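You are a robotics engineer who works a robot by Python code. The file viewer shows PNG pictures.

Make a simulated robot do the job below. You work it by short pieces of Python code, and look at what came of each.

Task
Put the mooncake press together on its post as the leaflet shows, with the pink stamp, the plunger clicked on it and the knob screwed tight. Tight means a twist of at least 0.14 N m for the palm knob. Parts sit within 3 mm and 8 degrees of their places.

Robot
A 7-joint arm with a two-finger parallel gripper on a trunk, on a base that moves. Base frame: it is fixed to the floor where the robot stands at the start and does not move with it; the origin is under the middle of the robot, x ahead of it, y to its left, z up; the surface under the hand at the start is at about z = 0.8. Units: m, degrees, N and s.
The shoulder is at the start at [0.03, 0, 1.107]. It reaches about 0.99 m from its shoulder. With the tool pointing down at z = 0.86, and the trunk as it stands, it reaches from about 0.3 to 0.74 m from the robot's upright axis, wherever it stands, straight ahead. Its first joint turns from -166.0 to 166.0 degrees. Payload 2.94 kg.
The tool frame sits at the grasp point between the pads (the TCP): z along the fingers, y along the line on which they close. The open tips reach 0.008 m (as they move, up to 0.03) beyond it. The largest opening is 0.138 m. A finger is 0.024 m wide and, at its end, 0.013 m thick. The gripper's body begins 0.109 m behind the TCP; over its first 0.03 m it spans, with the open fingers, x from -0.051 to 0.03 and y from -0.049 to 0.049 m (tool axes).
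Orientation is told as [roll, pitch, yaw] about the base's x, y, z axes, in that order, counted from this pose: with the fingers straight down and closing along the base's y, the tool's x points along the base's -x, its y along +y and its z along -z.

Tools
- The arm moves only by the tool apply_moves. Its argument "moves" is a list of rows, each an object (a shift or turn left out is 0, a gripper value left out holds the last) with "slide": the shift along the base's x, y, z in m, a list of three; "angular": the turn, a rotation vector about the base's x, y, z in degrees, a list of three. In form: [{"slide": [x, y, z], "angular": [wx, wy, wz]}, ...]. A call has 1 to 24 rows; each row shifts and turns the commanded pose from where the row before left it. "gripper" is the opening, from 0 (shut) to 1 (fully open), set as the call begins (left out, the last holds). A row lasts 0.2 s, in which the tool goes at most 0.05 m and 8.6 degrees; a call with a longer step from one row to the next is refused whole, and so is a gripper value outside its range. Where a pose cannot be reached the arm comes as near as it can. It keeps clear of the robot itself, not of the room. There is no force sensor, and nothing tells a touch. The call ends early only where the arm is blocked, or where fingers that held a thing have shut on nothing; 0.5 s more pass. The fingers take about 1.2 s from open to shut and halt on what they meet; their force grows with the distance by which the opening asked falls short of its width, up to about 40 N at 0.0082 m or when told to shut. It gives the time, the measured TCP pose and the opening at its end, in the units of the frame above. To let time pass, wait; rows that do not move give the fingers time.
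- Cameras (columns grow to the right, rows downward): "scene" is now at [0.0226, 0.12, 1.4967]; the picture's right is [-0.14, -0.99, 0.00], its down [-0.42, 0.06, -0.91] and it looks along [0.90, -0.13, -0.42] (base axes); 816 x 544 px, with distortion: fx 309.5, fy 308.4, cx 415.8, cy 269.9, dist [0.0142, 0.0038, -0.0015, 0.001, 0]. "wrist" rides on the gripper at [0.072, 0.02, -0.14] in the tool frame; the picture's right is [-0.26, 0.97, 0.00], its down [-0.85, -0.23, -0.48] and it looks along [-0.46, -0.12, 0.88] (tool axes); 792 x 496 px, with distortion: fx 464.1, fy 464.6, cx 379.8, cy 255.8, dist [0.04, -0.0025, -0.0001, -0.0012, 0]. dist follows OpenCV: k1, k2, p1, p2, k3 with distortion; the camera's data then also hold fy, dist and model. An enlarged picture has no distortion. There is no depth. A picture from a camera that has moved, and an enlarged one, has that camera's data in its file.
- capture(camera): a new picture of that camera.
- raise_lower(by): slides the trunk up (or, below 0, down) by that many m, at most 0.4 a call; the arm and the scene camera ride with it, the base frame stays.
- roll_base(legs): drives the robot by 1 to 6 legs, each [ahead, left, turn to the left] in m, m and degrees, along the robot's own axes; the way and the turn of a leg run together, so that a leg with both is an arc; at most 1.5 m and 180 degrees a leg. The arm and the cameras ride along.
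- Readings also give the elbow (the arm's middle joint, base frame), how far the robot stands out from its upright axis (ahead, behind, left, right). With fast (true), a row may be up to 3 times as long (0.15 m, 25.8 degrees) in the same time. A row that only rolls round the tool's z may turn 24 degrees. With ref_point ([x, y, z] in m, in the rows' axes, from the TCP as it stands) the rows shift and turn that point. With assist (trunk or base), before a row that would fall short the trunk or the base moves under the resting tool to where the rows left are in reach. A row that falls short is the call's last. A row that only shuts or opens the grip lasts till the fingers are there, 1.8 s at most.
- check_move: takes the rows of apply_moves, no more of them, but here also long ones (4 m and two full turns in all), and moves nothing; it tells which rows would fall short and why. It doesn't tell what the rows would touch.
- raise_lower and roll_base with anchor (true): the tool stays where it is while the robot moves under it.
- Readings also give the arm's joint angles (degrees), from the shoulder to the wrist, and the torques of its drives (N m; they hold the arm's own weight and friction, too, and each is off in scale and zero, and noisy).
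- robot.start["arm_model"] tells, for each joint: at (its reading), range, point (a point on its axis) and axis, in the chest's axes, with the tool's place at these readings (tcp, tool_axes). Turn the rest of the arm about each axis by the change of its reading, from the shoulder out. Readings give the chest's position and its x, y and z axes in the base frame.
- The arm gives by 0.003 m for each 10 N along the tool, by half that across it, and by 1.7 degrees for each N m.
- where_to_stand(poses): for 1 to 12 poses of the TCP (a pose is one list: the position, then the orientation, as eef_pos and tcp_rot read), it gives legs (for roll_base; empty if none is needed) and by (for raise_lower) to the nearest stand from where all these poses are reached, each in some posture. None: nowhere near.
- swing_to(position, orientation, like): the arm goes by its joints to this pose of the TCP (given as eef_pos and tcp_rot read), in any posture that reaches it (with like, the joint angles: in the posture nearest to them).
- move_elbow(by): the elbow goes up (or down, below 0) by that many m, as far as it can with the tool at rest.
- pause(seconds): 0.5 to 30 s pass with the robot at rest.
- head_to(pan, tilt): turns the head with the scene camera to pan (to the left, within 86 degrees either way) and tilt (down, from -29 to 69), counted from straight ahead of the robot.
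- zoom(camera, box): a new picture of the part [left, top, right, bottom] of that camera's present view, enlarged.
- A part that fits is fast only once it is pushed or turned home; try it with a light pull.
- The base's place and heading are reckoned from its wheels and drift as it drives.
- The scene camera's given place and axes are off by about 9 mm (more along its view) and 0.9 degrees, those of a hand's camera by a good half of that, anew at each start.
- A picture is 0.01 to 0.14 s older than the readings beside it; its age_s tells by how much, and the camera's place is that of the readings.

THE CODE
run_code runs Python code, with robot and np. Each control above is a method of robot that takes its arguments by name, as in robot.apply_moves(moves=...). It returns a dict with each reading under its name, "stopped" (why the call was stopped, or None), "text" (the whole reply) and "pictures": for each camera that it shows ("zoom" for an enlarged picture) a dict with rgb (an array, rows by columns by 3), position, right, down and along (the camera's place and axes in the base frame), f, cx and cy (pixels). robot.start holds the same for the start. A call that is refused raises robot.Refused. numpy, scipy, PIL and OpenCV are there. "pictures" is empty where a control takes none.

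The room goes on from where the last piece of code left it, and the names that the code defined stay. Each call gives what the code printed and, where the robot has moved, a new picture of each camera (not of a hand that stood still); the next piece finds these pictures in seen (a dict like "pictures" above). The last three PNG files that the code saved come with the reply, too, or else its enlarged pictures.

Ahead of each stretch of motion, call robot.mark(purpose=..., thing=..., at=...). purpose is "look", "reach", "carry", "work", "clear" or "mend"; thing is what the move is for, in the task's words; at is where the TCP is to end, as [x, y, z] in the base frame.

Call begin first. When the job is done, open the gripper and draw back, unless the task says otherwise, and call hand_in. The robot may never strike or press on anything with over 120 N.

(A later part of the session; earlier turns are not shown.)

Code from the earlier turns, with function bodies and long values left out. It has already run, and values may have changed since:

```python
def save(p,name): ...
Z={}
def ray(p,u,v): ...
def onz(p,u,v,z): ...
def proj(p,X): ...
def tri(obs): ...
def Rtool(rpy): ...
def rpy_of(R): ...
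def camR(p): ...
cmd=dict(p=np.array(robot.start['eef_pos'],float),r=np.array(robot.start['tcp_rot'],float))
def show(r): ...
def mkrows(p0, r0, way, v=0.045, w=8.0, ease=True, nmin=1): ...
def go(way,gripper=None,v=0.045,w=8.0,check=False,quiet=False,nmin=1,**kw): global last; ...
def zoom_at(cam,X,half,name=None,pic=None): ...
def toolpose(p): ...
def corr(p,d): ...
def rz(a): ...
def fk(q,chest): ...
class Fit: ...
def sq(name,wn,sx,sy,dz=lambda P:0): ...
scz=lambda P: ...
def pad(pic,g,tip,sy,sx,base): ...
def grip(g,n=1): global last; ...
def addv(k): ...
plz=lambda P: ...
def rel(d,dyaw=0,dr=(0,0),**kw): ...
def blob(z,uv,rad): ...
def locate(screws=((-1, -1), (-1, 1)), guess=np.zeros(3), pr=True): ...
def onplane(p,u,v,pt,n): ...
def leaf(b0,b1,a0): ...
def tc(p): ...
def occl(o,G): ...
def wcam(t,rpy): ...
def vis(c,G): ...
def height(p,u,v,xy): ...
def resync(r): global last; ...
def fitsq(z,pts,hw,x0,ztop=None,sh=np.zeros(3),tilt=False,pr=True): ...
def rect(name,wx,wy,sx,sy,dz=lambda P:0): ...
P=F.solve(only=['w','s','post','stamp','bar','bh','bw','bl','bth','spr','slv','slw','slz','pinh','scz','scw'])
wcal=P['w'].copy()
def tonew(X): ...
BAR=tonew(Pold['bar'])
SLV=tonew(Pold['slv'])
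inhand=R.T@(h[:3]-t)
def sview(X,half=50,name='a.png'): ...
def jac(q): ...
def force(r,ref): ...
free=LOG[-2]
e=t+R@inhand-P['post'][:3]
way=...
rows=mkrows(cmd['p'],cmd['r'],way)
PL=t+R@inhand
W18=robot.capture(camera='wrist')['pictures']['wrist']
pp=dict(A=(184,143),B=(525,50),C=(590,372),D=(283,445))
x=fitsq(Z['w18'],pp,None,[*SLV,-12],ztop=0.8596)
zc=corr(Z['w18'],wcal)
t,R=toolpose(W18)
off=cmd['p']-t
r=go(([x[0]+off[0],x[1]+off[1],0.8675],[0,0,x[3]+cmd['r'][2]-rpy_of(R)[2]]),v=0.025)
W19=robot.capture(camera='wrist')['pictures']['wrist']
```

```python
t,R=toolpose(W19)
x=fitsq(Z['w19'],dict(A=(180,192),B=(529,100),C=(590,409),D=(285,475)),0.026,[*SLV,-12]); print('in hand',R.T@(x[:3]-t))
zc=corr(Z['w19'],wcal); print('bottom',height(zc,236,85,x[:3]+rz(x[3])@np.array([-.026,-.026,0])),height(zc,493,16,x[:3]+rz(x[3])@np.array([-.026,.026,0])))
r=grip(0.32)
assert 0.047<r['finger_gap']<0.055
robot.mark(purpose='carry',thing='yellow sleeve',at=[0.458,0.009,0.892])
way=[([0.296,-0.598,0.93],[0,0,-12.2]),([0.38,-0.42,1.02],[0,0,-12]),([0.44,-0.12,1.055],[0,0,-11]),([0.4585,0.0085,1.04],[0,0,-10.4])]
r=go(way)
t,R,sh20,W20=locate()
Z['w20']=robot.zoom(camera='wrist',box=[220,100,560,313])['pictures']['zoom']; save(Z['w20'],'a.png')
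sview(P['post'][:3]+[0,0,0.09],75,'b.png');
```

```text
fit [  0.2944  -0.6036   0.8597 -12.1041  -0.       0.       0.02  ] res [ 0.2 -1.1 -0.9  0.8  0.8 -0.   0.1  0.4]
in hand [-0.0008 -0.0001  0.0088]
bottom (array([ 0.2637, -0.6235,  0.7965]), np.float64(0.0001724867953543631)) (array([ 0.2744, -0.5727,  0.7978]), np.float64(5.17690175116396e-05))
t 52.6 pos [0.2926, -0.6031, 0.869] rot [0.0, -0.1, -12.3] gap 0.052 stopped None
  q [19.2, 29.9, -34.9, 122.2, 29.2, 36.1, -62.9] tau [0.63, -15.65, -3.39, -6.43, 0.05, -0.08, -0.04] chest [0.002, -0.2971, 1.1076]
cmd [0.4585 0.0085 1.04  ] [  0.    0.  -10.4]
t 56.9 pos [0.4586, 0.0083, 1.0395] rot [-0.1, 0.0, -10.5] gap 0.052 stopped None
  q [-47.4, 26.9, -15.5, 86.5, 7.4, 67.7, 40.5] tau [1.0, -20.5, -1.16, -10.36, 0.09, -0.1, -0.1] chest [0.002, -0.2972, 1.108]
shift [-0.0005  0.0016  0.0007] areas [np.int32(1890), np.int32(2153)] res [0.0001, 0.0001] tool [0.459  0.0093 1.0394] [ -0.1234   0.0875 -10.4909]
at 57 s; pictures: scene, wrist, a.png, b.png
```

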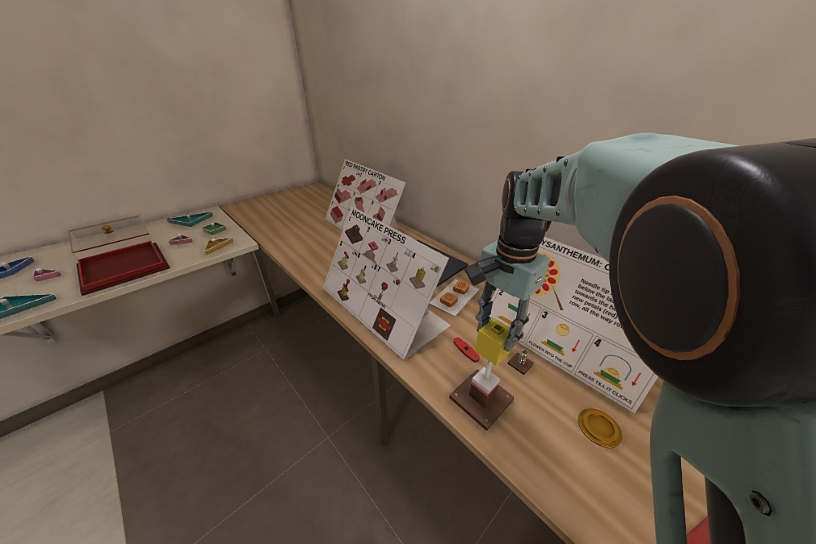

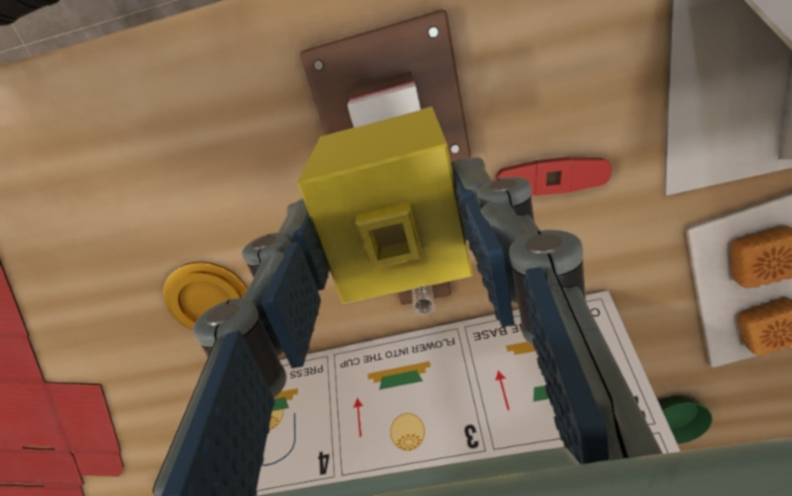

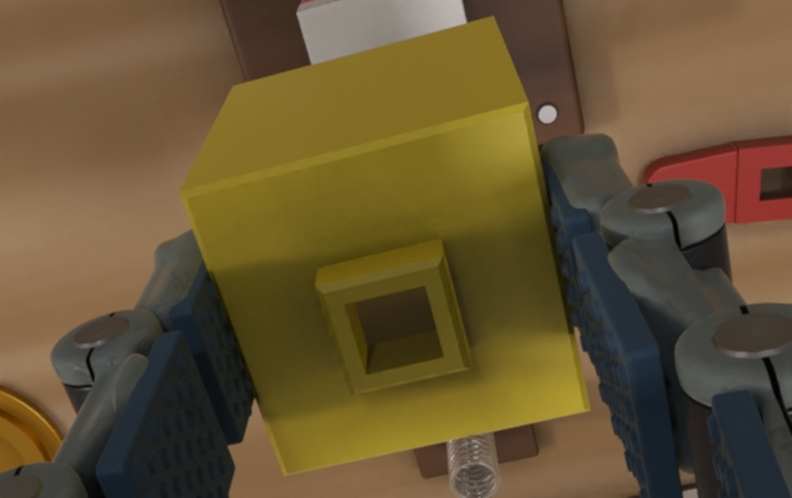

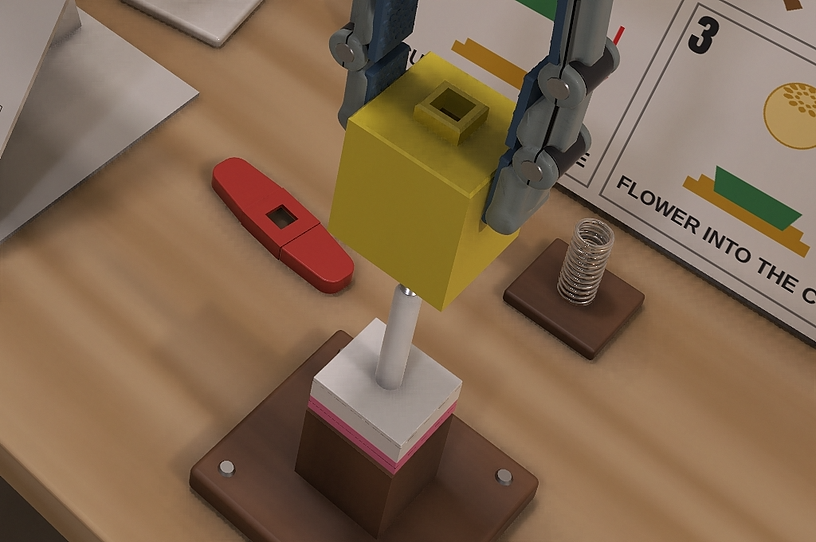

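```python
t,R=toolpose(W20)
x=fitsq(Z['w20'],dict(A=(181,193),B=(529,101),C=(590,410),D=(285,476)),0.026,[0.459,0.009,1.03,-10]); inS=R.T@(x[:3]-t); dyS=x[3]-rpy_of(R)[2]; print('in hand',inS,dyS)
AX=(PL[:2]*0.6+P['post'][:2]*0.4)
def serr():
    t,R,sh,Wp=locate(pr=False); top=t+R@inS; bot=t+R@(inS+[0,0,0.061])
    print('tool',t,rpy_of(R),'top-PL',top-PL,'bot-PL',bot-PL,'bot-post',bot-P['post'][:3]); return (top+bot)[:2]/2-AX,top
e,top=serr()
r=rel([-e[0],-e[1],-0.068],-0.15,v=0.025); free=r
e,top=serr()
sview(P['post'][:3]+[0,0,0.05],60,'b.png');
```

```text
fit [  0.4604   0.0073   1.0298 -10.3211  -0.       0.       0.02  ] res [-0.3 -1.3 -0.9  1.1  0.9  0.1  0.4  0.1]
in hand [-0.001  -0.0001  0.0089] 0.16979288550339078
tool [0.459  0.0093 1.0394] [ -0.1234   0.0875 -10.4909] top-PL [ 0.0009 -0.0002  0.1522] bot-PL [ 0.0008 -0.0003  0.0912] bot-post [ 0.0018 -0.0003  0.1114]
cmd [0.4573 0.0087 0.972 ] [  0.     0.   -10.55]
t 58.1 pos [0.4573, 0.0085, 0.9738] rot [-0.1, 0.1, -10.5] gap 0.052 stopped None
  q [-46.8, 30.9, -14.3, 91.9, 8.5, 58.4, 39.8] tau [1.11, -21.41, -1.44, -9.23, 0.13, 0.0, -0.1] chest [0.0021, -0.2971, 1.108]
tool [0.4581 0.0107 0.972 ] [ -0.1656   0.186  -10.4805] top-PL [0.     0.0013 0.0848] bot-PL [-0.0002  0.0012  0.0238] bot-post [0.0008 0.0012 0.044 ]
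at 58 s; pictures: scene, wrist, b.png
```

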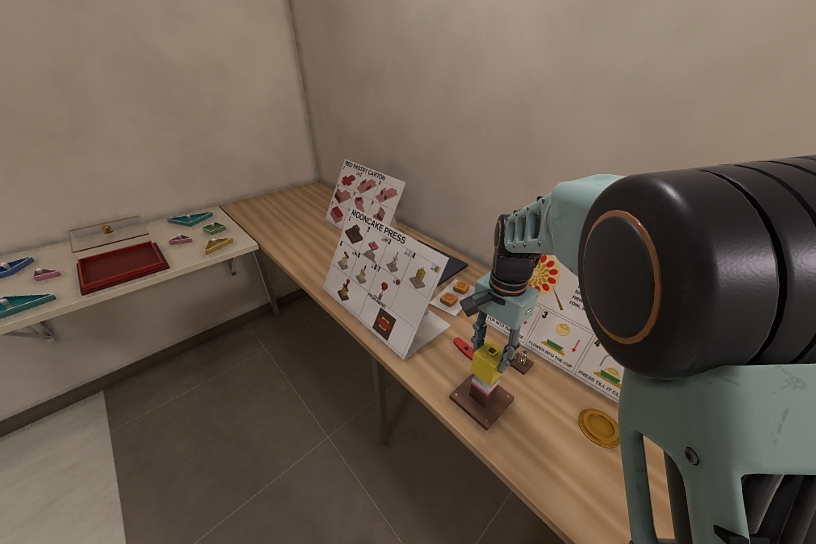

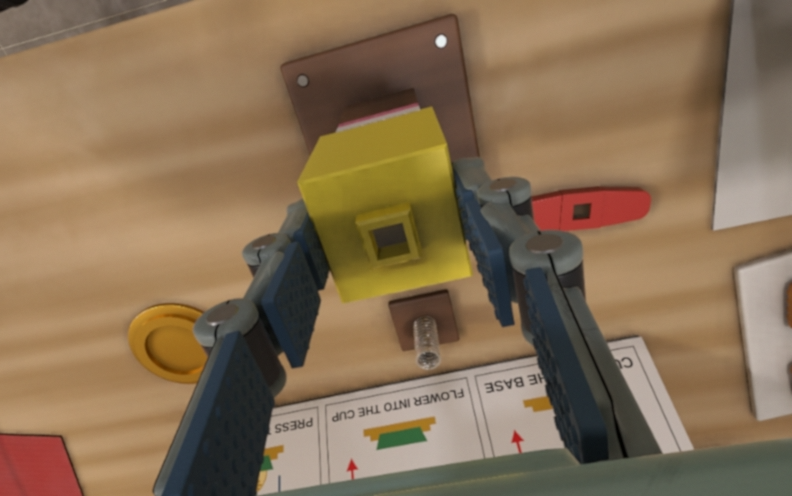

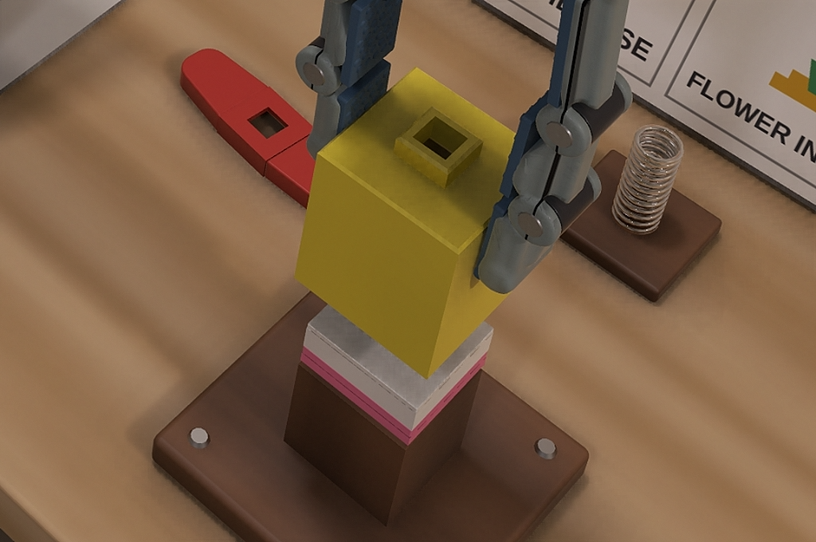

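```python
p=cmd['p'].copy(); rr=cmd['r'].copy()
r=go([(p+[-e[0],-e[1],-0.006],rr),(p+[-e[0],-e[1],-0.019],rr)],v=0.006)
e,top=serr(); print('force',force(r,free))
save(robot.zoom(camera='wrist',box=[220,100,560,313])['pictures']['zoom'],'a.png')
```

```text
cmd [0.457  0.0075 0.953 ] [  0.     0.   -10.55]
t 59.4 pos [0.4576, 0.007, 0.9533] rot [-0.1, 0.0, -10.5] gap 0.052 stopped None
  q [-46.5, 32.1, -14.0, 93.4, 8.9, 55.7, 39.4] tau [0.35, -21.03, -1.82, -9.36, -0.01, 0.01, -0.02] chest [0.0021, -0.297, 1.108]
tool [0.457  0.0086 0.9528] [  0.0133   0.0379 -10.4195] top-PL [-0.0011 -0.0008  0.0656] bot-PL [-0.0012 -0.0008  0.0046] bot-post [-0.0002 -0.0008  0.0248]
force [-0.2269 -0.487   0.6573]
at 59 s; pictures: scene, wrist, a.png
```

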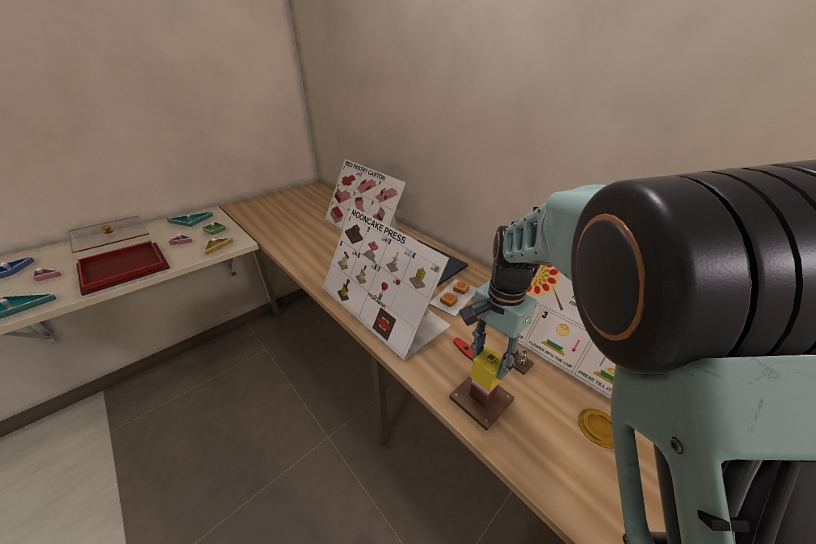

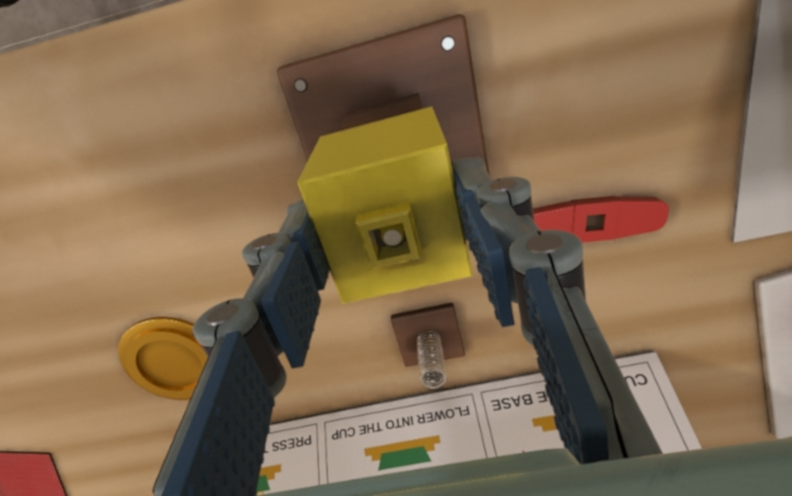

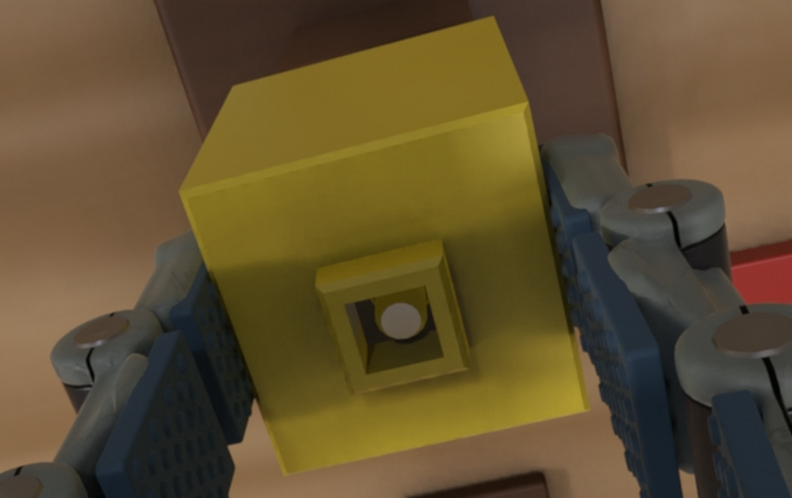

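```python
r=rel([0.0005,0.0004,-0.011],v=0.005)
e,top=serr(); f=force(r,free); print('force',f)
if f[2]<4:
    r=rel([-e[0]*0.4,-e[1]*0.4,-0.02],v=0.007)
    e,top=serr(); f=force(r,free); print('force',f)
    if f[2]<4:
        r=rel([-e[0]*0.4,-e[1]*0.4,-(top[2]-PL[2]-0.003)],v=0.009)
        e,top=serr(); f=force(r,free); print('force',f)
save(robot.zoom(camera='wrist',box=[220,100,560,343])['pictures']['zoom'],'a.png')
sview(P['post'][:3]+[0,0,0.03],50,'b.png');
```

```text
cmd [0.4575 0.0079 0.942 ] [  0.     0.   -10.55]
t 60.2 pos [0.4579, 0.0082, 0.9422] rot [-0.1, 0.1, -10.5] gap 0.052 stopped None
  q [-47.6, 33.2, -15.4, 93.9, 10.3, 54.4, 38.4] tau [1.0, -21.24, -1.6, -8.87, 0.09, -0.09, -0.1] chest [0.0021, -0.2971, 1.108]
tool [0.4572 0.0093 0.9415] [ -0.1402   0.0815 -10.4394] top-PL [-0.0008 -0.0002  0.0543] bot-PL [-0.001  -0.0003 -0.0067] bot-post [ 0.     -0.0003  0.0135]
force [0.1788 0.2442 0.3461]
cmd [0.4577 0.008  0.922 ] [  0.     0.   -10.55]
t 61.4 pos [0.4583, 0.0072, 0.9219] rot [-0.1, 0.0, -10.5] gap 0.052 stopped None
  q [-47.2, 34.9, -14.9, 94.8, 10.7, 51.8, 38.1] tau [0.72, -21.78, -1.94, -9.02, 0.07, 0.06, -0.07] chest [0.0021, -0.297, 1.108]
tool [0.4572 0.0091 0.9213] [ -0.0419   0.0753 -10.4779] top-PL [-0.0009 -0.0003  0.0341] bot-PL [-0.001  -0.0004 -0.0269] bot-post [-0.     -0.0004 -0.0067]
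force [ 0.5972  0.5575 -0.976 ]
cmd [0.4579 0.0081 0.8909] [  0.     0.   -10.55]
t 62.8 pos [0.4595, 0.0068, 0.8906] rot [-0.1, 0.1, -10.5] gap 0.052 stopped None
  q [-46.5, 37.8, -14.1, 95.5, 11.5, 48.2, 37.4] tau [0.81, -21.85, -2.25, -8.57, -0.05, -0.22, -0.07] chest [0.002, -0.2971, 1.108]
tool [0.4581 0.0092 0.8908] [  0.0041   0.154  -10.4871] top-PL [ 0.     -0.0002  0.0036] bot-PL [-0.0002 -0.0002 -0.0574] bot-post [ 0.0008 -0.0002 -0.0372]
force [ 0.6442  1.1224 -1.0917]
at 63 s; pictures: scene, wrist, a.png, b.png
```

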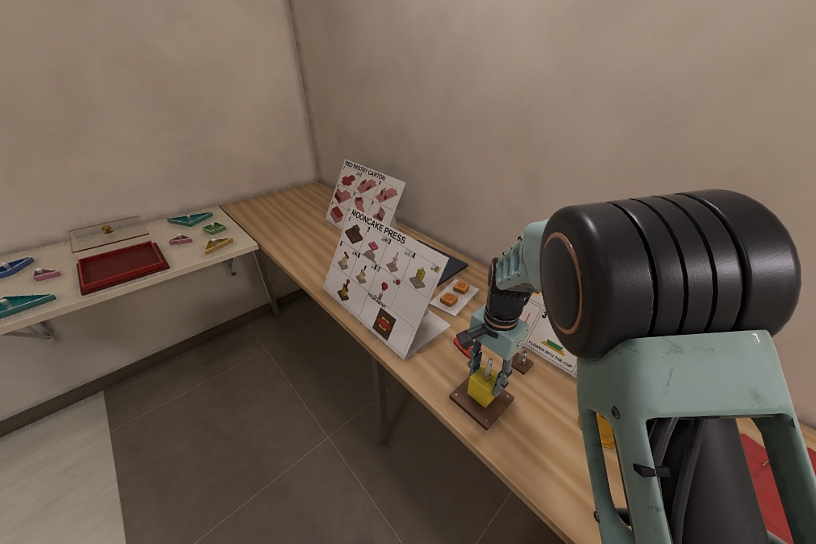

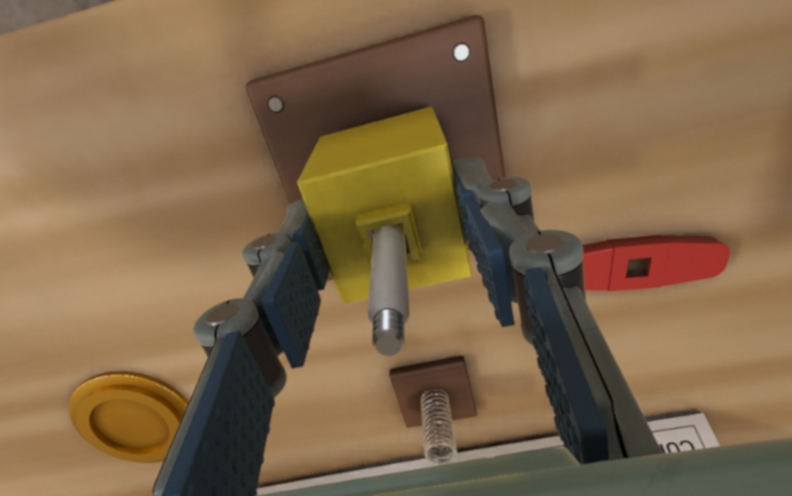

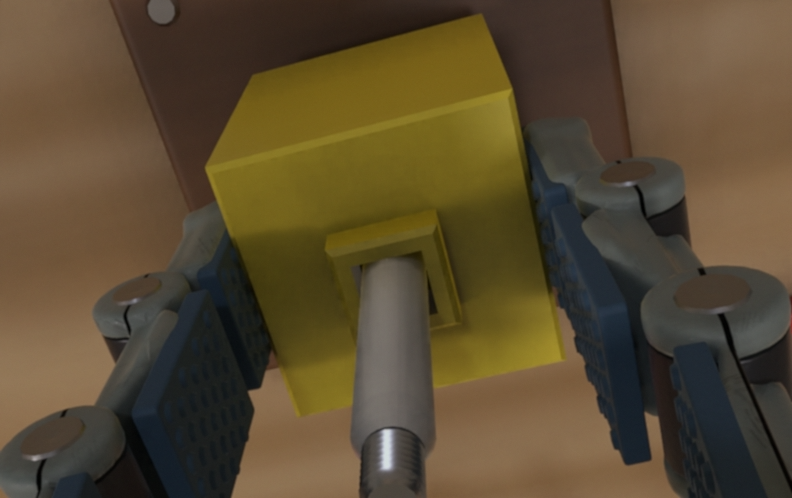

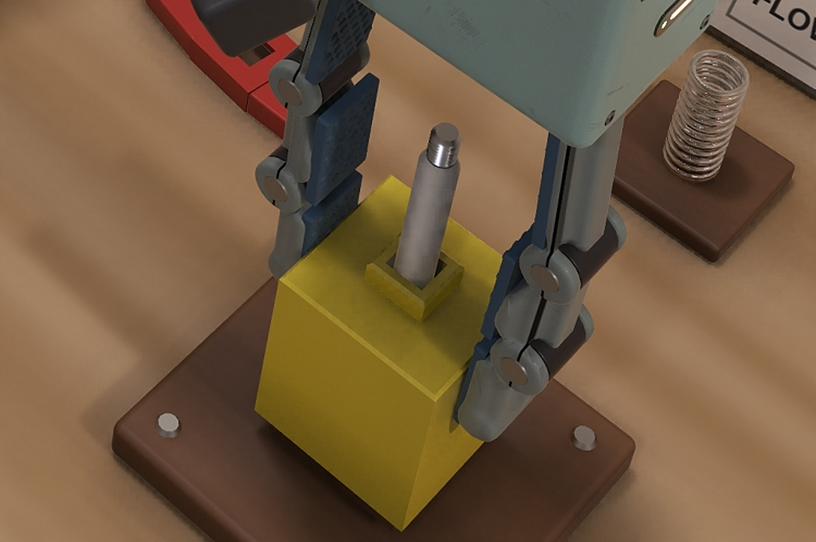

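```python
free=r
r=rel([0,0,-0.0035],v=0.003)
e,top=serr(); f=force(r,free); print('force',f)
Z['w21bar']=zoom_at('wrist',BAR,90,'a.png',corr(robot.capture(camera='wrist')['pictures']['wrist'],wcal)); sh21=locate(pr=False)[2]
```

```text
cmd [0.4579 0.0081 0.8874] [  0.     0.   -10.55]
t 63.4 pos [0.4592, 0.0071, 0.8912] rot [0.0, -0.1, -10.5] gap 0.052 stopped None
  q [-46.5, 37.9, -14.1, 95.7, 11.5, 47.9, 37.4] tau [1.26, -17.68, -1.38, -7.07, 0.02, -0.31, -0.01] chest [0.0016, -0.2974, 1.1082]
tool [0.4579 0.0091 0.8898] [  0.069   -0.02   -10.4809] top-PL [-0.0001 -0.0003  0.0027] bot-PL [-0.0001 -0.0002 -0.0583] bot-post [ 0.0009 -0.0002 -0.0381]
force [-1.0952 -0.8146  8.534 ]
at 63 s; pictures: scene, wrist, a.png
```

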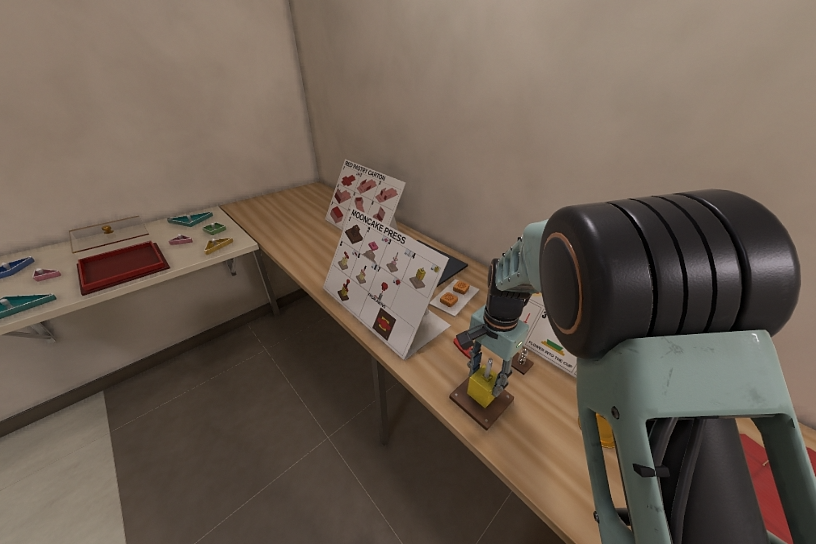

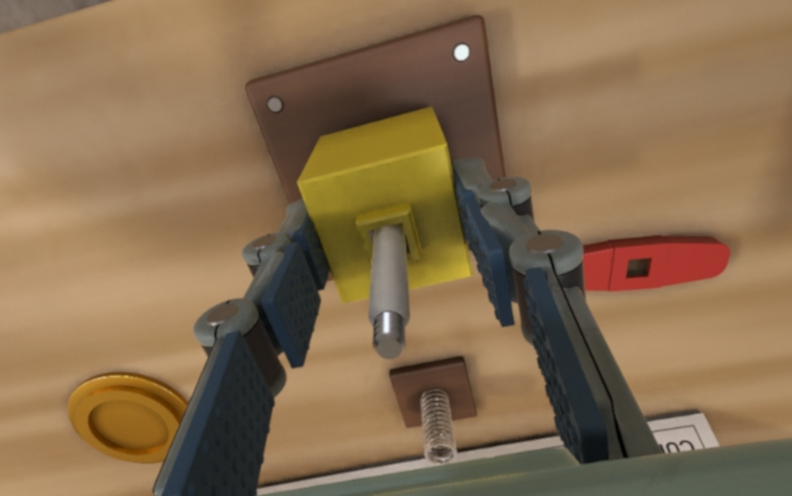

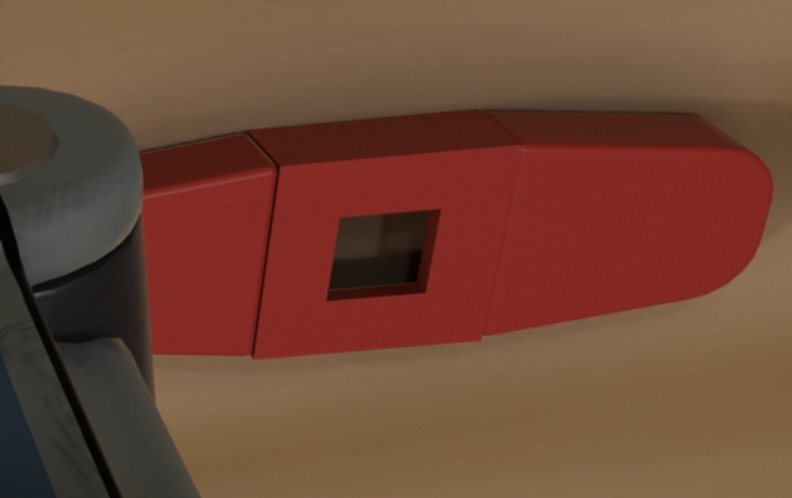

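```python
SLtop=top.copy()
b=fitsq(Z['w21bar'],dict(A=(278,167),B=(520,145),C=(482,340),D=(254,360)),0.01405,[*BAR,-18],ztop=0.8087,sh=sh21)
robot.mark(purpose='clear',thing='yellow sleeve',at=[0.458,0.008,1.0])
r=grip(0.48)
robot.mark(purpose='reach',thing='red finger bar',at=[float(b[0]),float(b[1]),0.8315])
yb=b[3]+90
way=[([0.458,0.008,0.93],[0,0,-10.5]),([0.459,0.009,0.99],[0,0,4]),([0.485,0.033,1.008],[0,0,18]),([0.555,0.097,0.95],[0,0,55]),([b[0],b[1],0.868],[0,0,yb])]
rows=mkrows(cmd['p'],cmd['r'],way); print(np.round(np.c_[cmd['p']+np.cumsum([x['slide'] for x in rows],0),np.cumsum([x['angular'][2] for x in rows])],3)); txt=robot.check_move(moves=rows)['text']; print(txt)
if 'every row' in txt:
    r=go(way)
    W22=robot.capture(camera='wrist')['pictures']['wrist']
    Z['w22']=zoom_at('wrist',b[:3],100,'a.png',corr(W22,wcal))
```

```text
fit [  0.5676   0.1083   0.8087 -18.5318   0.       0.       0.02  ] res [ 1.2 -0.2 -0.8 -1.3 -0.3  0.5 -0.1  1. ]
t 64.0 pos [0.4592, 0.0059, 0.8869] rot [0.0, 0.0, -10.5] gap 0.0655 stopped None
  q [-46.5, 38.1, -14.0, 95.8, 11.6, 47.6, 37.4] tau [0.75, -21.9, -1.76, -8.36, 0.03, -0.09, -0.04] chest [0.0019, -0.2971, 1.1079]
[[ 0.458  0.008  0.912  0.016]
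 [ 0.458  0.008  0.947  1.454]
 [ 0.459  0.009  0.977  9.363]
 [ 0.461  0.011  0.995 17.085]
 [ 0.475  0.023  1.005 23.92 ]
 [ 0.489  0.037  1.008 30.755]
 [ 0.503  0.05   1.004 37.59 ]
 [ 0.518  0.064  0.995 44.425]
 [ 0.533  0.077  0.983 51.26 ]
 [ 0.545  0.088  0.968 58.095]
 [ 0.554  0.096  0.952 64.93 ]
 [ 0.561  0.102  0.926 71.766]
 [ 0.566  0.107  0.889 78.601]
 [ 0.568  0.108  0.868 82.018]]
every row is in reach
cmd [0.5676 0.1083 0.868 ] [ 0.      0.     71.4682]
t 67.3 pos [0.5693, 0.1065, 0.8655] rot [0.0, 0.2, 71.7] gap 0.0655 stopped None
  q [-36.5, 63.0, 3.0, 49.6, -3.0, 67.5, -33.2] tau [0.26, -28.98, 0.26, -9.65, 0.06, -0.09, -0.03] chest [0.002, -0.2971, 1.108]
at 67 s; pictures: scene, wrist, a.png
```

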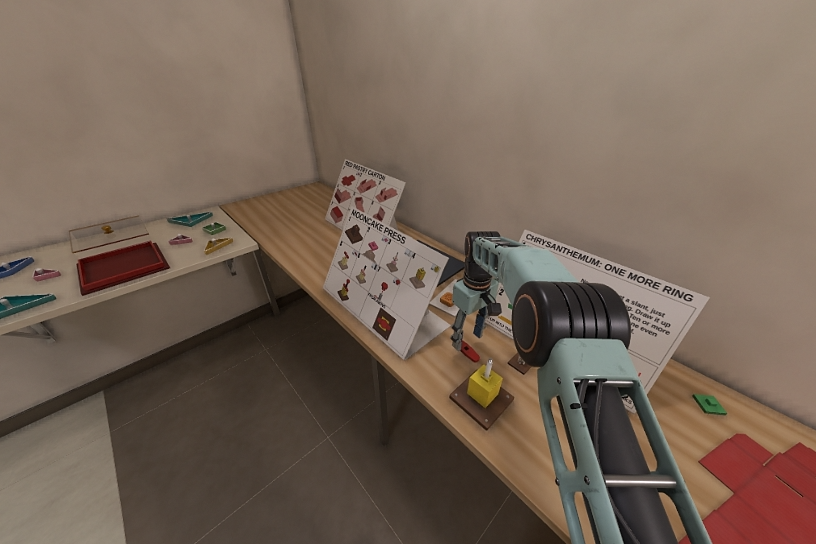

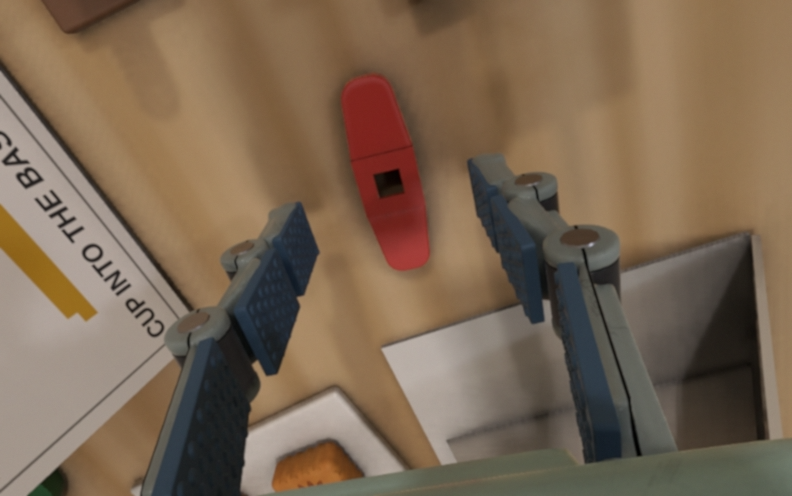

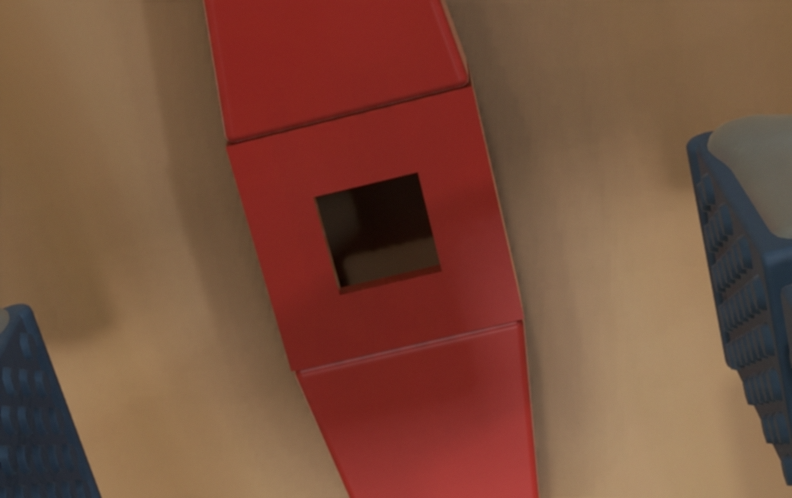

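```python
t,R=toolpose(W22); print(t,rpy_of(R))
pp=dict(A=(227,147),B=(470,85),C=(522,319),D=(291,372))
x=fitsq(Z['w22'],pp,0.014,[*b[:3],71]); x2=fitsq(Z['w22'],pp,None,[*b[:3],71],ztop=0.8087)
d=x[:3]+[0,0,0.0235]-t; print(d)
r=rel(d,x[3]-rpy_of(R)[2],gripper=0.34,v=0.012)
W23=robot.capture(camera='wrist')['pictures']['wrist']
Z['w23']=robot.zoom(camera='wrist',box=[290,140,490,265])['pictures']['zoom']; save(Z['w23'],'a.png')
```

```text
[0.5685 0.1067 0.864 ] [-0.027   0.1988 71.6291]
fit [ 0.5687  0.1062  0.8073 71.0458 -0.     -0.      0.02  ] res [-1.5  0.1  0.8  1.6  0.8 -0.9 -0.1 -0.9]
fit [ 0.5685  0.1058  0.8087 71.0458 -0.     -0.      0.0139] res [-1.5  0.1  0.8  1.6  0.8 -0.9 -0.1 -0.9]
[ 0.0002 -0.0005 -0.0331]
cmd [0.5678 0.1079 0.8349] [ 0.      0.     70.8849]
t 68.5 pos [0.5688, 0.106, 0.8347] rot [-0.1, 0.1, 71.1] gap 0.0469 stopped None
  q [-36.5, 65.5, 2.9, 50.0, -3.1, 64.5, -32.7] tau [0.77, -28.27, 0.03, -10.01, 0.01, -0.09, -0.05] chest [0.002, -0.2971, 1.108]
at 68 s; pictures: scene, wrist, a.png
```

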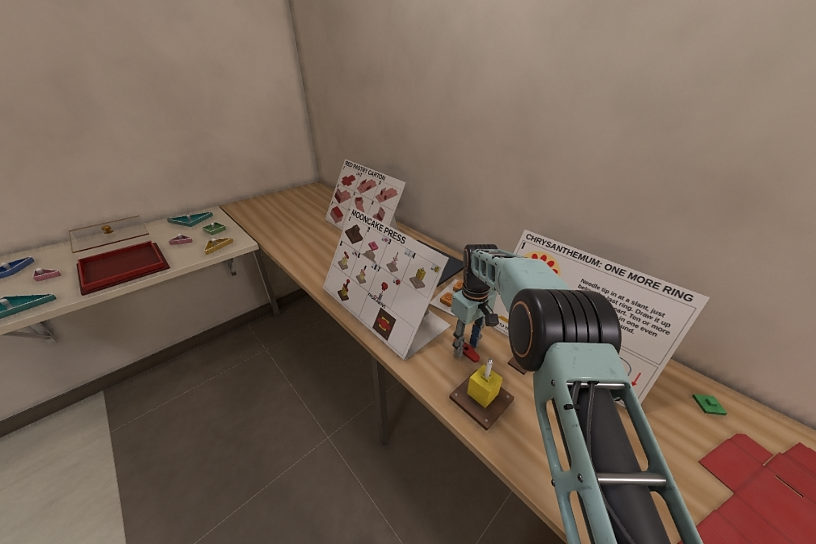

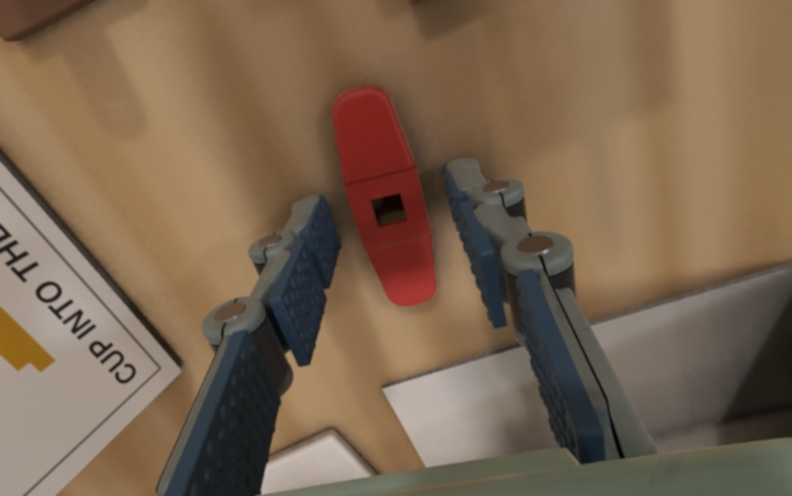

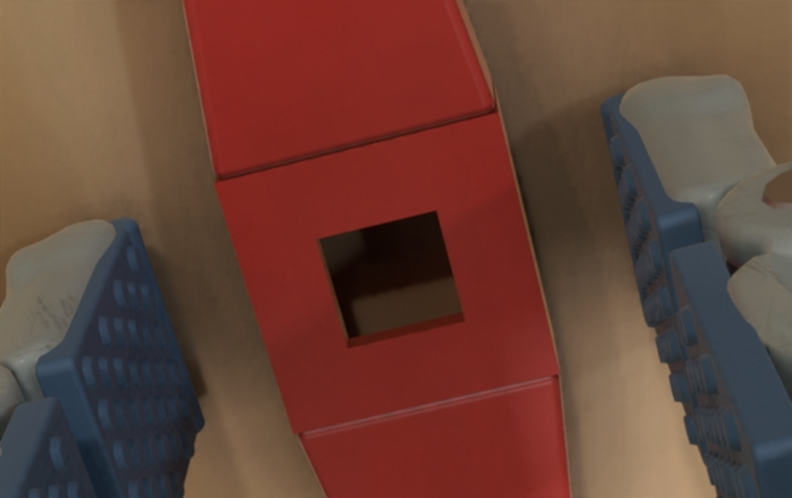

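```python
t,R=toolpose(W23)
x=fitsq(Z['w23'],dict(A=(217,184),B=(497,112),C=(557,374),D=(292,435)),0.014,[*b[:3],71]); ih=R.T@(x[:3]-t); print('in hand',ih)
assert ih[2]<0.0262
r=grip(0.12)
assert 0.024<r['finger_gap']<0.031
robot.mark(purpose='carry',thing='red finger bar',at=[0.459,0.009,0.916])
way=[([0.565,0.104,0.89],[0,0,71.5]),([0.52,0.063,0.995],[0,0,75]),([0.475,0.023,1.008],[0,0,78.6]),([0.459,0.009,0.993],[0,0,79.6])]
r=go(way,v=0.04); free=r
t,R,sh24,W24=locate(screws=((-1,-1),(1,-1)))
Z['w24']=robot.zoom(camera='wrist',box=[290,140,490,265])['pictures']['zoom']; save(Z['w24'],'a.png')
Z['w24b']=robot.zoom(camera='wrist',box=[260,80,500,230])['pictures']['zoom']; save(Z['w24b'],'b.png')
sview(P['post'][:3]+[0,0,0.06],60,'c.png');
```

```text
fit [ 0.569   0.1064  0.8085 70.9588 -0.     -0.      0.02  ] res [-2.4 -0.2  0.7  2.2  1.1 -0.5  0.6 -1.7]
in hand [ 0.0002 -0.0003  0.0253]
t 69.2 pos [0.5689, 0.106, 0.8346] rot [-0.1, 0.1, 71.1] gap 0.0281 stopped None
  q [-36.5, 65.5, 2.9, 50.0, -3.1, 64.5, -32.7] tau [0.82, -28.74, 0.12, -9.78, 0.04, 0.01, -0.04] chest [0.002, -0.2971, 1.108]
cmd [0.459 0.009 0.993] [ 0.   0.  79.6]
t 71.3 pos [0.4606, 0.005, 0.9919] rot [0.1, 0.2, 79.6] gap 0.0281 stopped None
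  q [-33.2, 29.0, 4.0, 90.6, -2.3, 60.7, -42.3] tau [0.69, -19.87, 0.24, -9.81, 0.0, 0.03, 0.02] chest [0.002, -0.2971, 1.1081]
shift [ 0.0005  0.0018 -0.0029] areas [np.int32(1623), np.int32(2469)] res [0.0002, 0.0002] tool [0.4597 0.0083 0.9878] [ 0.1072  0.1785 79.451 ]
at 71 s; pictures: scene, wrist, a.png, b.png, c.png
```

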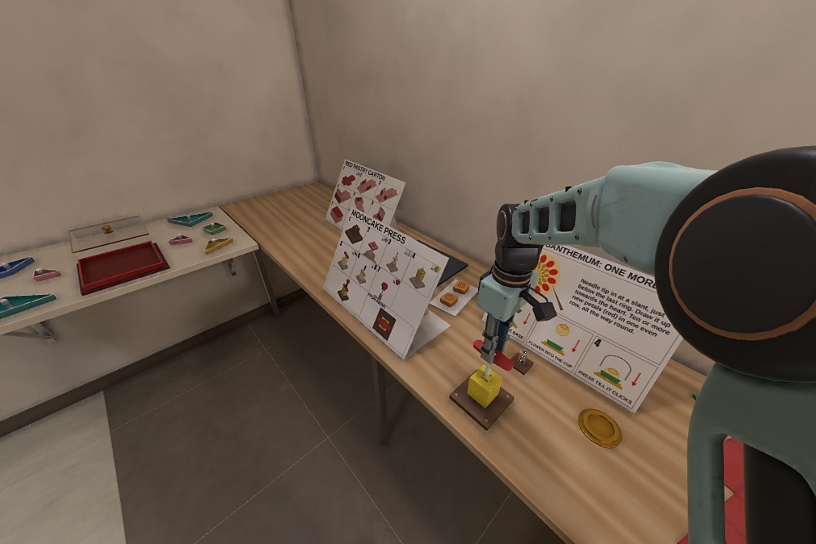

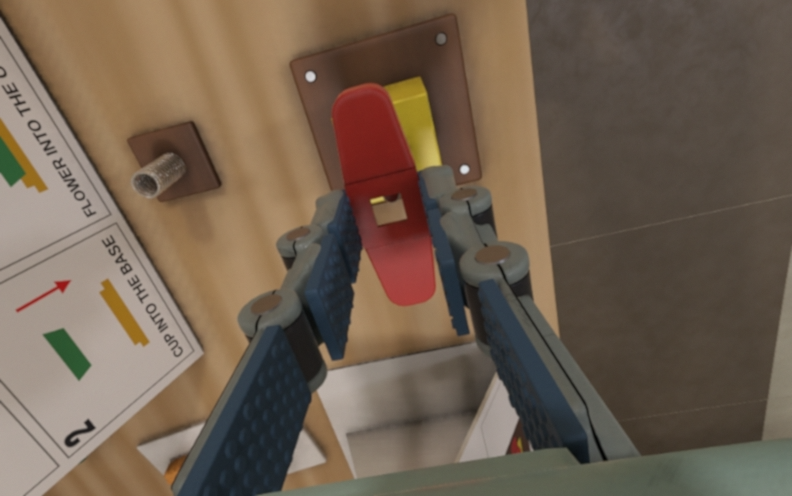

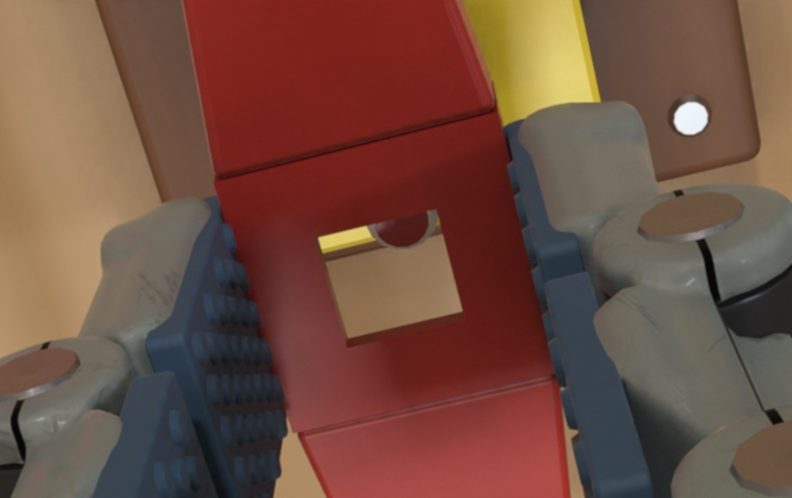

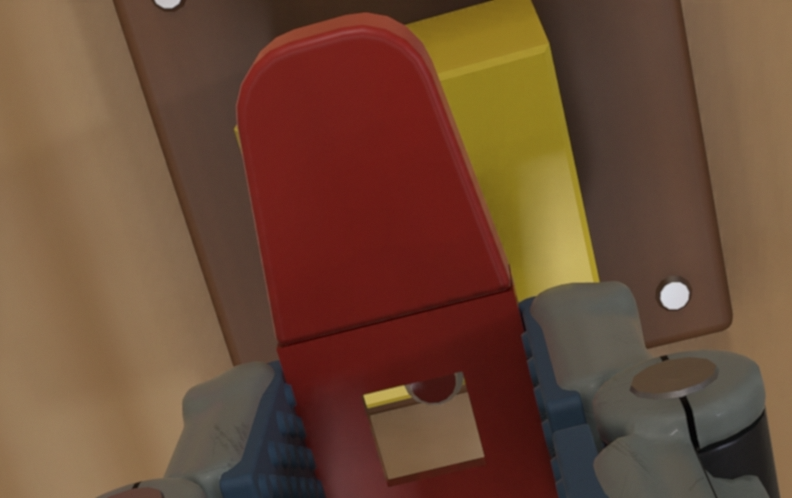

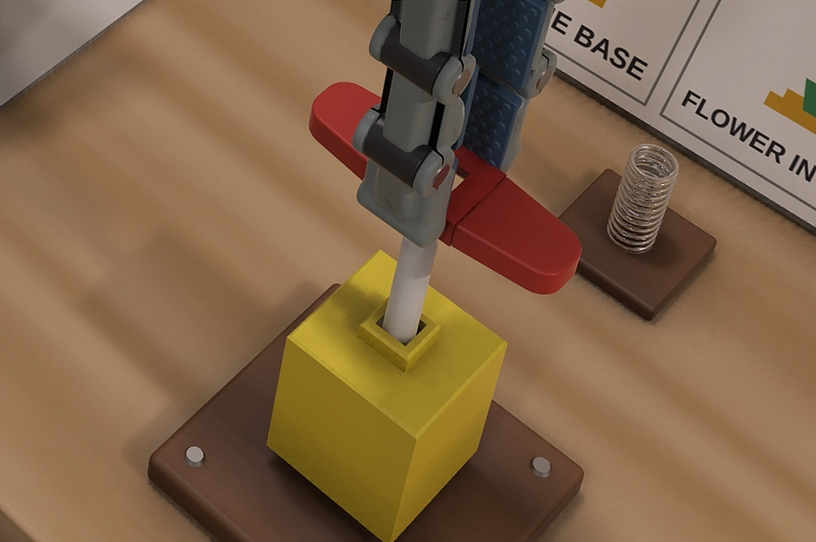

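```python
SC=((1,-1),(-1,1))
t,R,sh,Wp=locate(screws=SC)
x=fitsq(Z['w24'],dict(A=(216,182),B=(497,111),C=(557,376),D=(291,434)),0.014,[0.459,0.009,0.965,79],sh=sh); inB=R.T@(x[:3]-t); print('in hand',inB,x[3]-rpy_of(R)[2])
hh=fitsq(Z['w24'],dict(A=(318,237),B=(436,209),C=(464,321),D=(347,347)),None,[0.459,0.009,0.965,79],sh=sh,ztop=x[2])
zc=corr(Z['w24'],wcal); zc['position']=zc['position']+sh
print('tip',onz(zc,404,219,0.9476),'PL',PL,'sleeve',SLtop)
zc=corr(Z['w24b'],wcal); zc['position']=zc['position']+sh
print('sleeve from corner',onz(zc,551,43,SLtop[2])-rz(-10.4)@np.array([-.026,-.026,0]))
zoom_at('wrist',sq('post','scw',-1,-1,scz)(P),66,'a.png',corr(Wp,wcal));
```

```text
shift [-0.0003  0.0017  0.0009] areas [np.int32(2465), np.int32(1905)] res [0.0001, 0.0001] tool [0.4589 0.0083 0.9917] [ 0.1072  0.1785 79.451 ]
fit [ 0.459   0.0076  0.967  78.9098 -0.     -0.      0.02  ] res [-2.2  0.2  1.6  2.3  0.7 -1.9 -0.1 -0.7]
in hand [ 0.0006 -0.0003  0.0247] -0.5412549927138173
fit [ 0.4588  0.0075  0.967  78.6242 -0.     -0.      0.006 ] res [-1.1  0.4  1.   0.7 -0.  -0.5  0.2 -0.6]
tip [0.458  0.009  0.9476] PL [0.459  0.0091 0.8783] sleeve [0.4589 0.0088 0.8809]
sleeve from corner [0.4582 0.0094 0.8809]
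at 71 s; pictures: a.png
```

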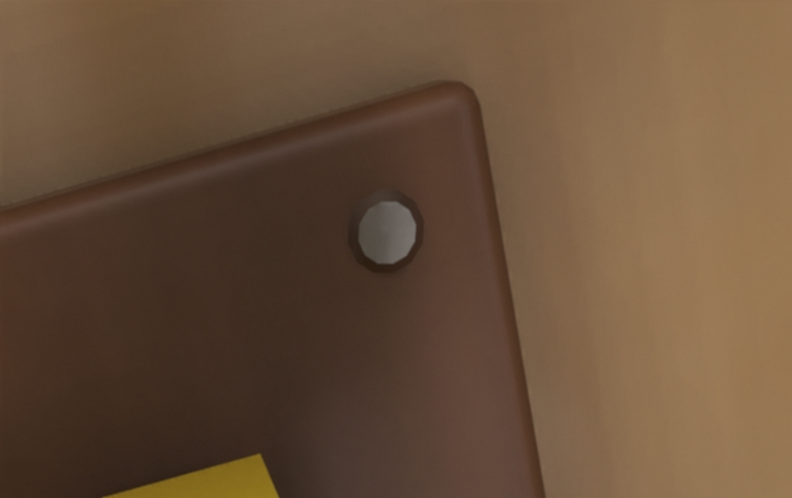

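```python
AX=np.array([0.4581,0.0092])
def berr():
    t,R,sh,Wp=locate(screws=SC); top=t+R@inB; print('bar top',top,'err',top[:2]-AX); return top[:2]-AX,top
e,top=berr()
p=cmd['p'].copy(); rr=cmd['r']+[0,0,0.6]
r=go([(p+[-e[0],-e[1],-0.009],rr),(p+[-e[0],-e[1],-0.019],rr)],v=0.007)
e,top=berr(); print(force(r,free))
save(robot.zoom(camera='wrist',box=[290,140,490,265])['pictures']['zoom'],'a.png')
```

```text
shift [-0.0003  0.0017  0.0009] areas [np.int32(2466), np.int32(1905)] res [0.0001, 0.0001] tool [0.4589 0.0083 0.9917] [ 0.1072  0.1785 79.451 ]
bar top [0.459  0.0076 0.967 ] err [ 0.0009 -0.0016]
cmd [0.4581 0.0106 0.974 ] [ 0.   0.  80.2]
t 72.5 pos [0.459, 0.0075, 0.9724] rot [0.3, 0.1, 80.0] gap 0.0281 stopped None
  q [-33.3, 30.4, 4.1, 91.7, -2.5, 58.2, -42.3] tau [0.77, -20.89, 0.15, -9.8, 0.03, 0.04, -0.08] chest [0.0022, -0.297, 1.1081]
shift [0.0001 0.0032 0.001 ] areas [np.int32(2775), np.int32(2096)] res [0.0, 0.0] tool [0.4581 0.0103 0.9722] [ 0.1856  0.2546 80.0561]
bar top [0.4582 0.0096 0.9476] err [0.0001 0.0004]
[ 0.7043  0.7084 -1.9621]
at 72 s; pictures: scene, wrist, a.png
```

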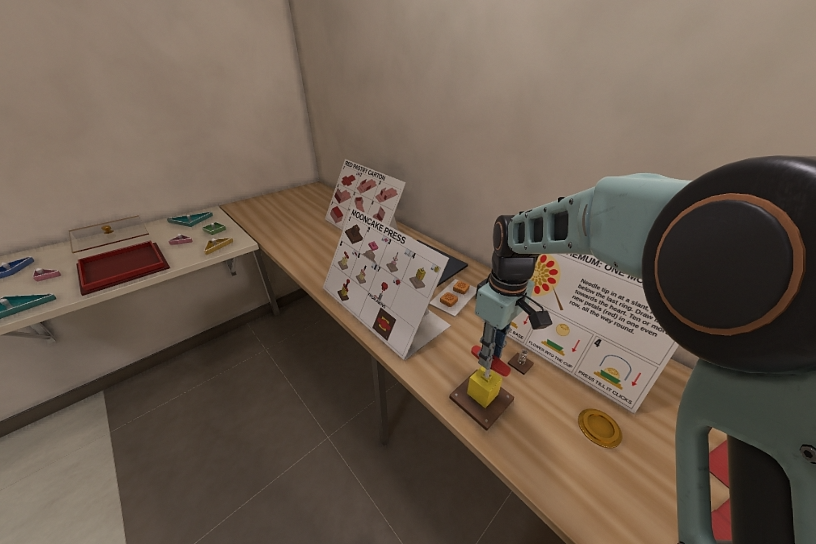

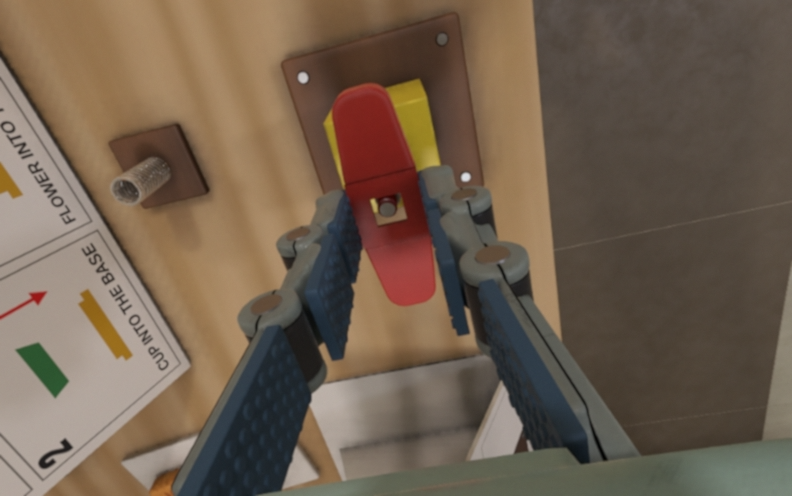

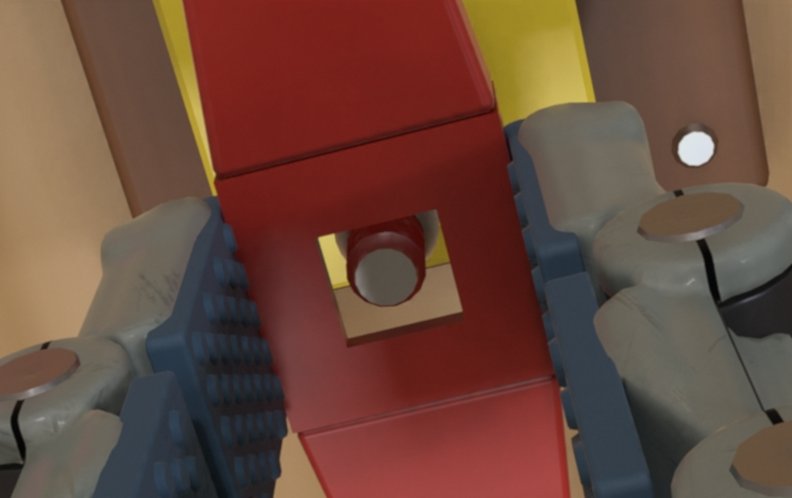

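```python
free=r
r=rel([0.0001,-0.0002,-0.014],v=0.007)
e,top=berr(); f=force(r,free); print(f)
if f[2]<4:
    r=rel([-e[0]*0.4,-e[1]*0.4,0.902-top[2]],v=0.012)
    e,top=berr(); f=force(r,free); print(f)
    if f[2]<4 and np.linalg.norm(e)<0.0012:
        free=r
        r=rel([-e[0]*0.4,-e[1]*0.4,0.891-top[2]],v=0.005)
        e,top=berr(); f=force(r,free); print(f)
save(robot.zoom(camera='wrist',box=[220,70,560,343])['pictures']['zoom'],'a.png')
sA=sview(P['post'][:3]+[0,0,0.03],35,'b.png')
```

```text
cmd [0.4582 0.0104 0.96  ] [ 0.   0.  80.2]
t 73.4 pos [0.4579, 0.0094, 0.9594] rot [0.2, 0.1, 80.0] gap 0.0281 stopped None
  q [-33.4, 31.4, 4.2, 92.4, -2.7, 56.5, -42.2] tau [0.84, -20.94, 0.23, -9.01, 0.09, -0.09, -0.07] chest [0.002, -0.2971, 1.1081]
shift [-0.0005  0.0014  0.0006] areas [np.int32(3027), np.int32(2116)] res [0.0, 0.0] tool [0.4581 0.011  0.9591] [ 0.2141  0.2741 80.0355]
bar top [0.4581 0.0103 0.9344] err [0.     0.0011]
[ 0.8929  0.6096 -0.0349]
cmd [0.4582 0.01   0.9276] [ 0.   0.  80.2]
t 74.7 pos [0.4576, 0.0095, 0.9262] rot [-0.3, -0.1, 80.1] gap 0.0281 stopped None
  q [-33.4, 33.7, 4.2, 94.6, -3.1, 51.6, -41.9] tau [0.85, -21.6, 0.24, -8.88, 0.04, 0.01, -0.06] chest [0.0019, -0.2971, 1.1081]
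shift [ 0.0006  0.0019 -0.0043] areas [np.int32(3770), np.int32(3387)] res [0.0001, 0.0001] tool [0.4589 0.011  0.9213] [-0.2304 -0.1026 79.9671]
bar top [0.4592 0.0105 0.8966] err [0.0011 0.0013]
[ 1.6582  1.213  -1.5894]
at 75 s; pictures: scene, wrist, a.png, b.png
```

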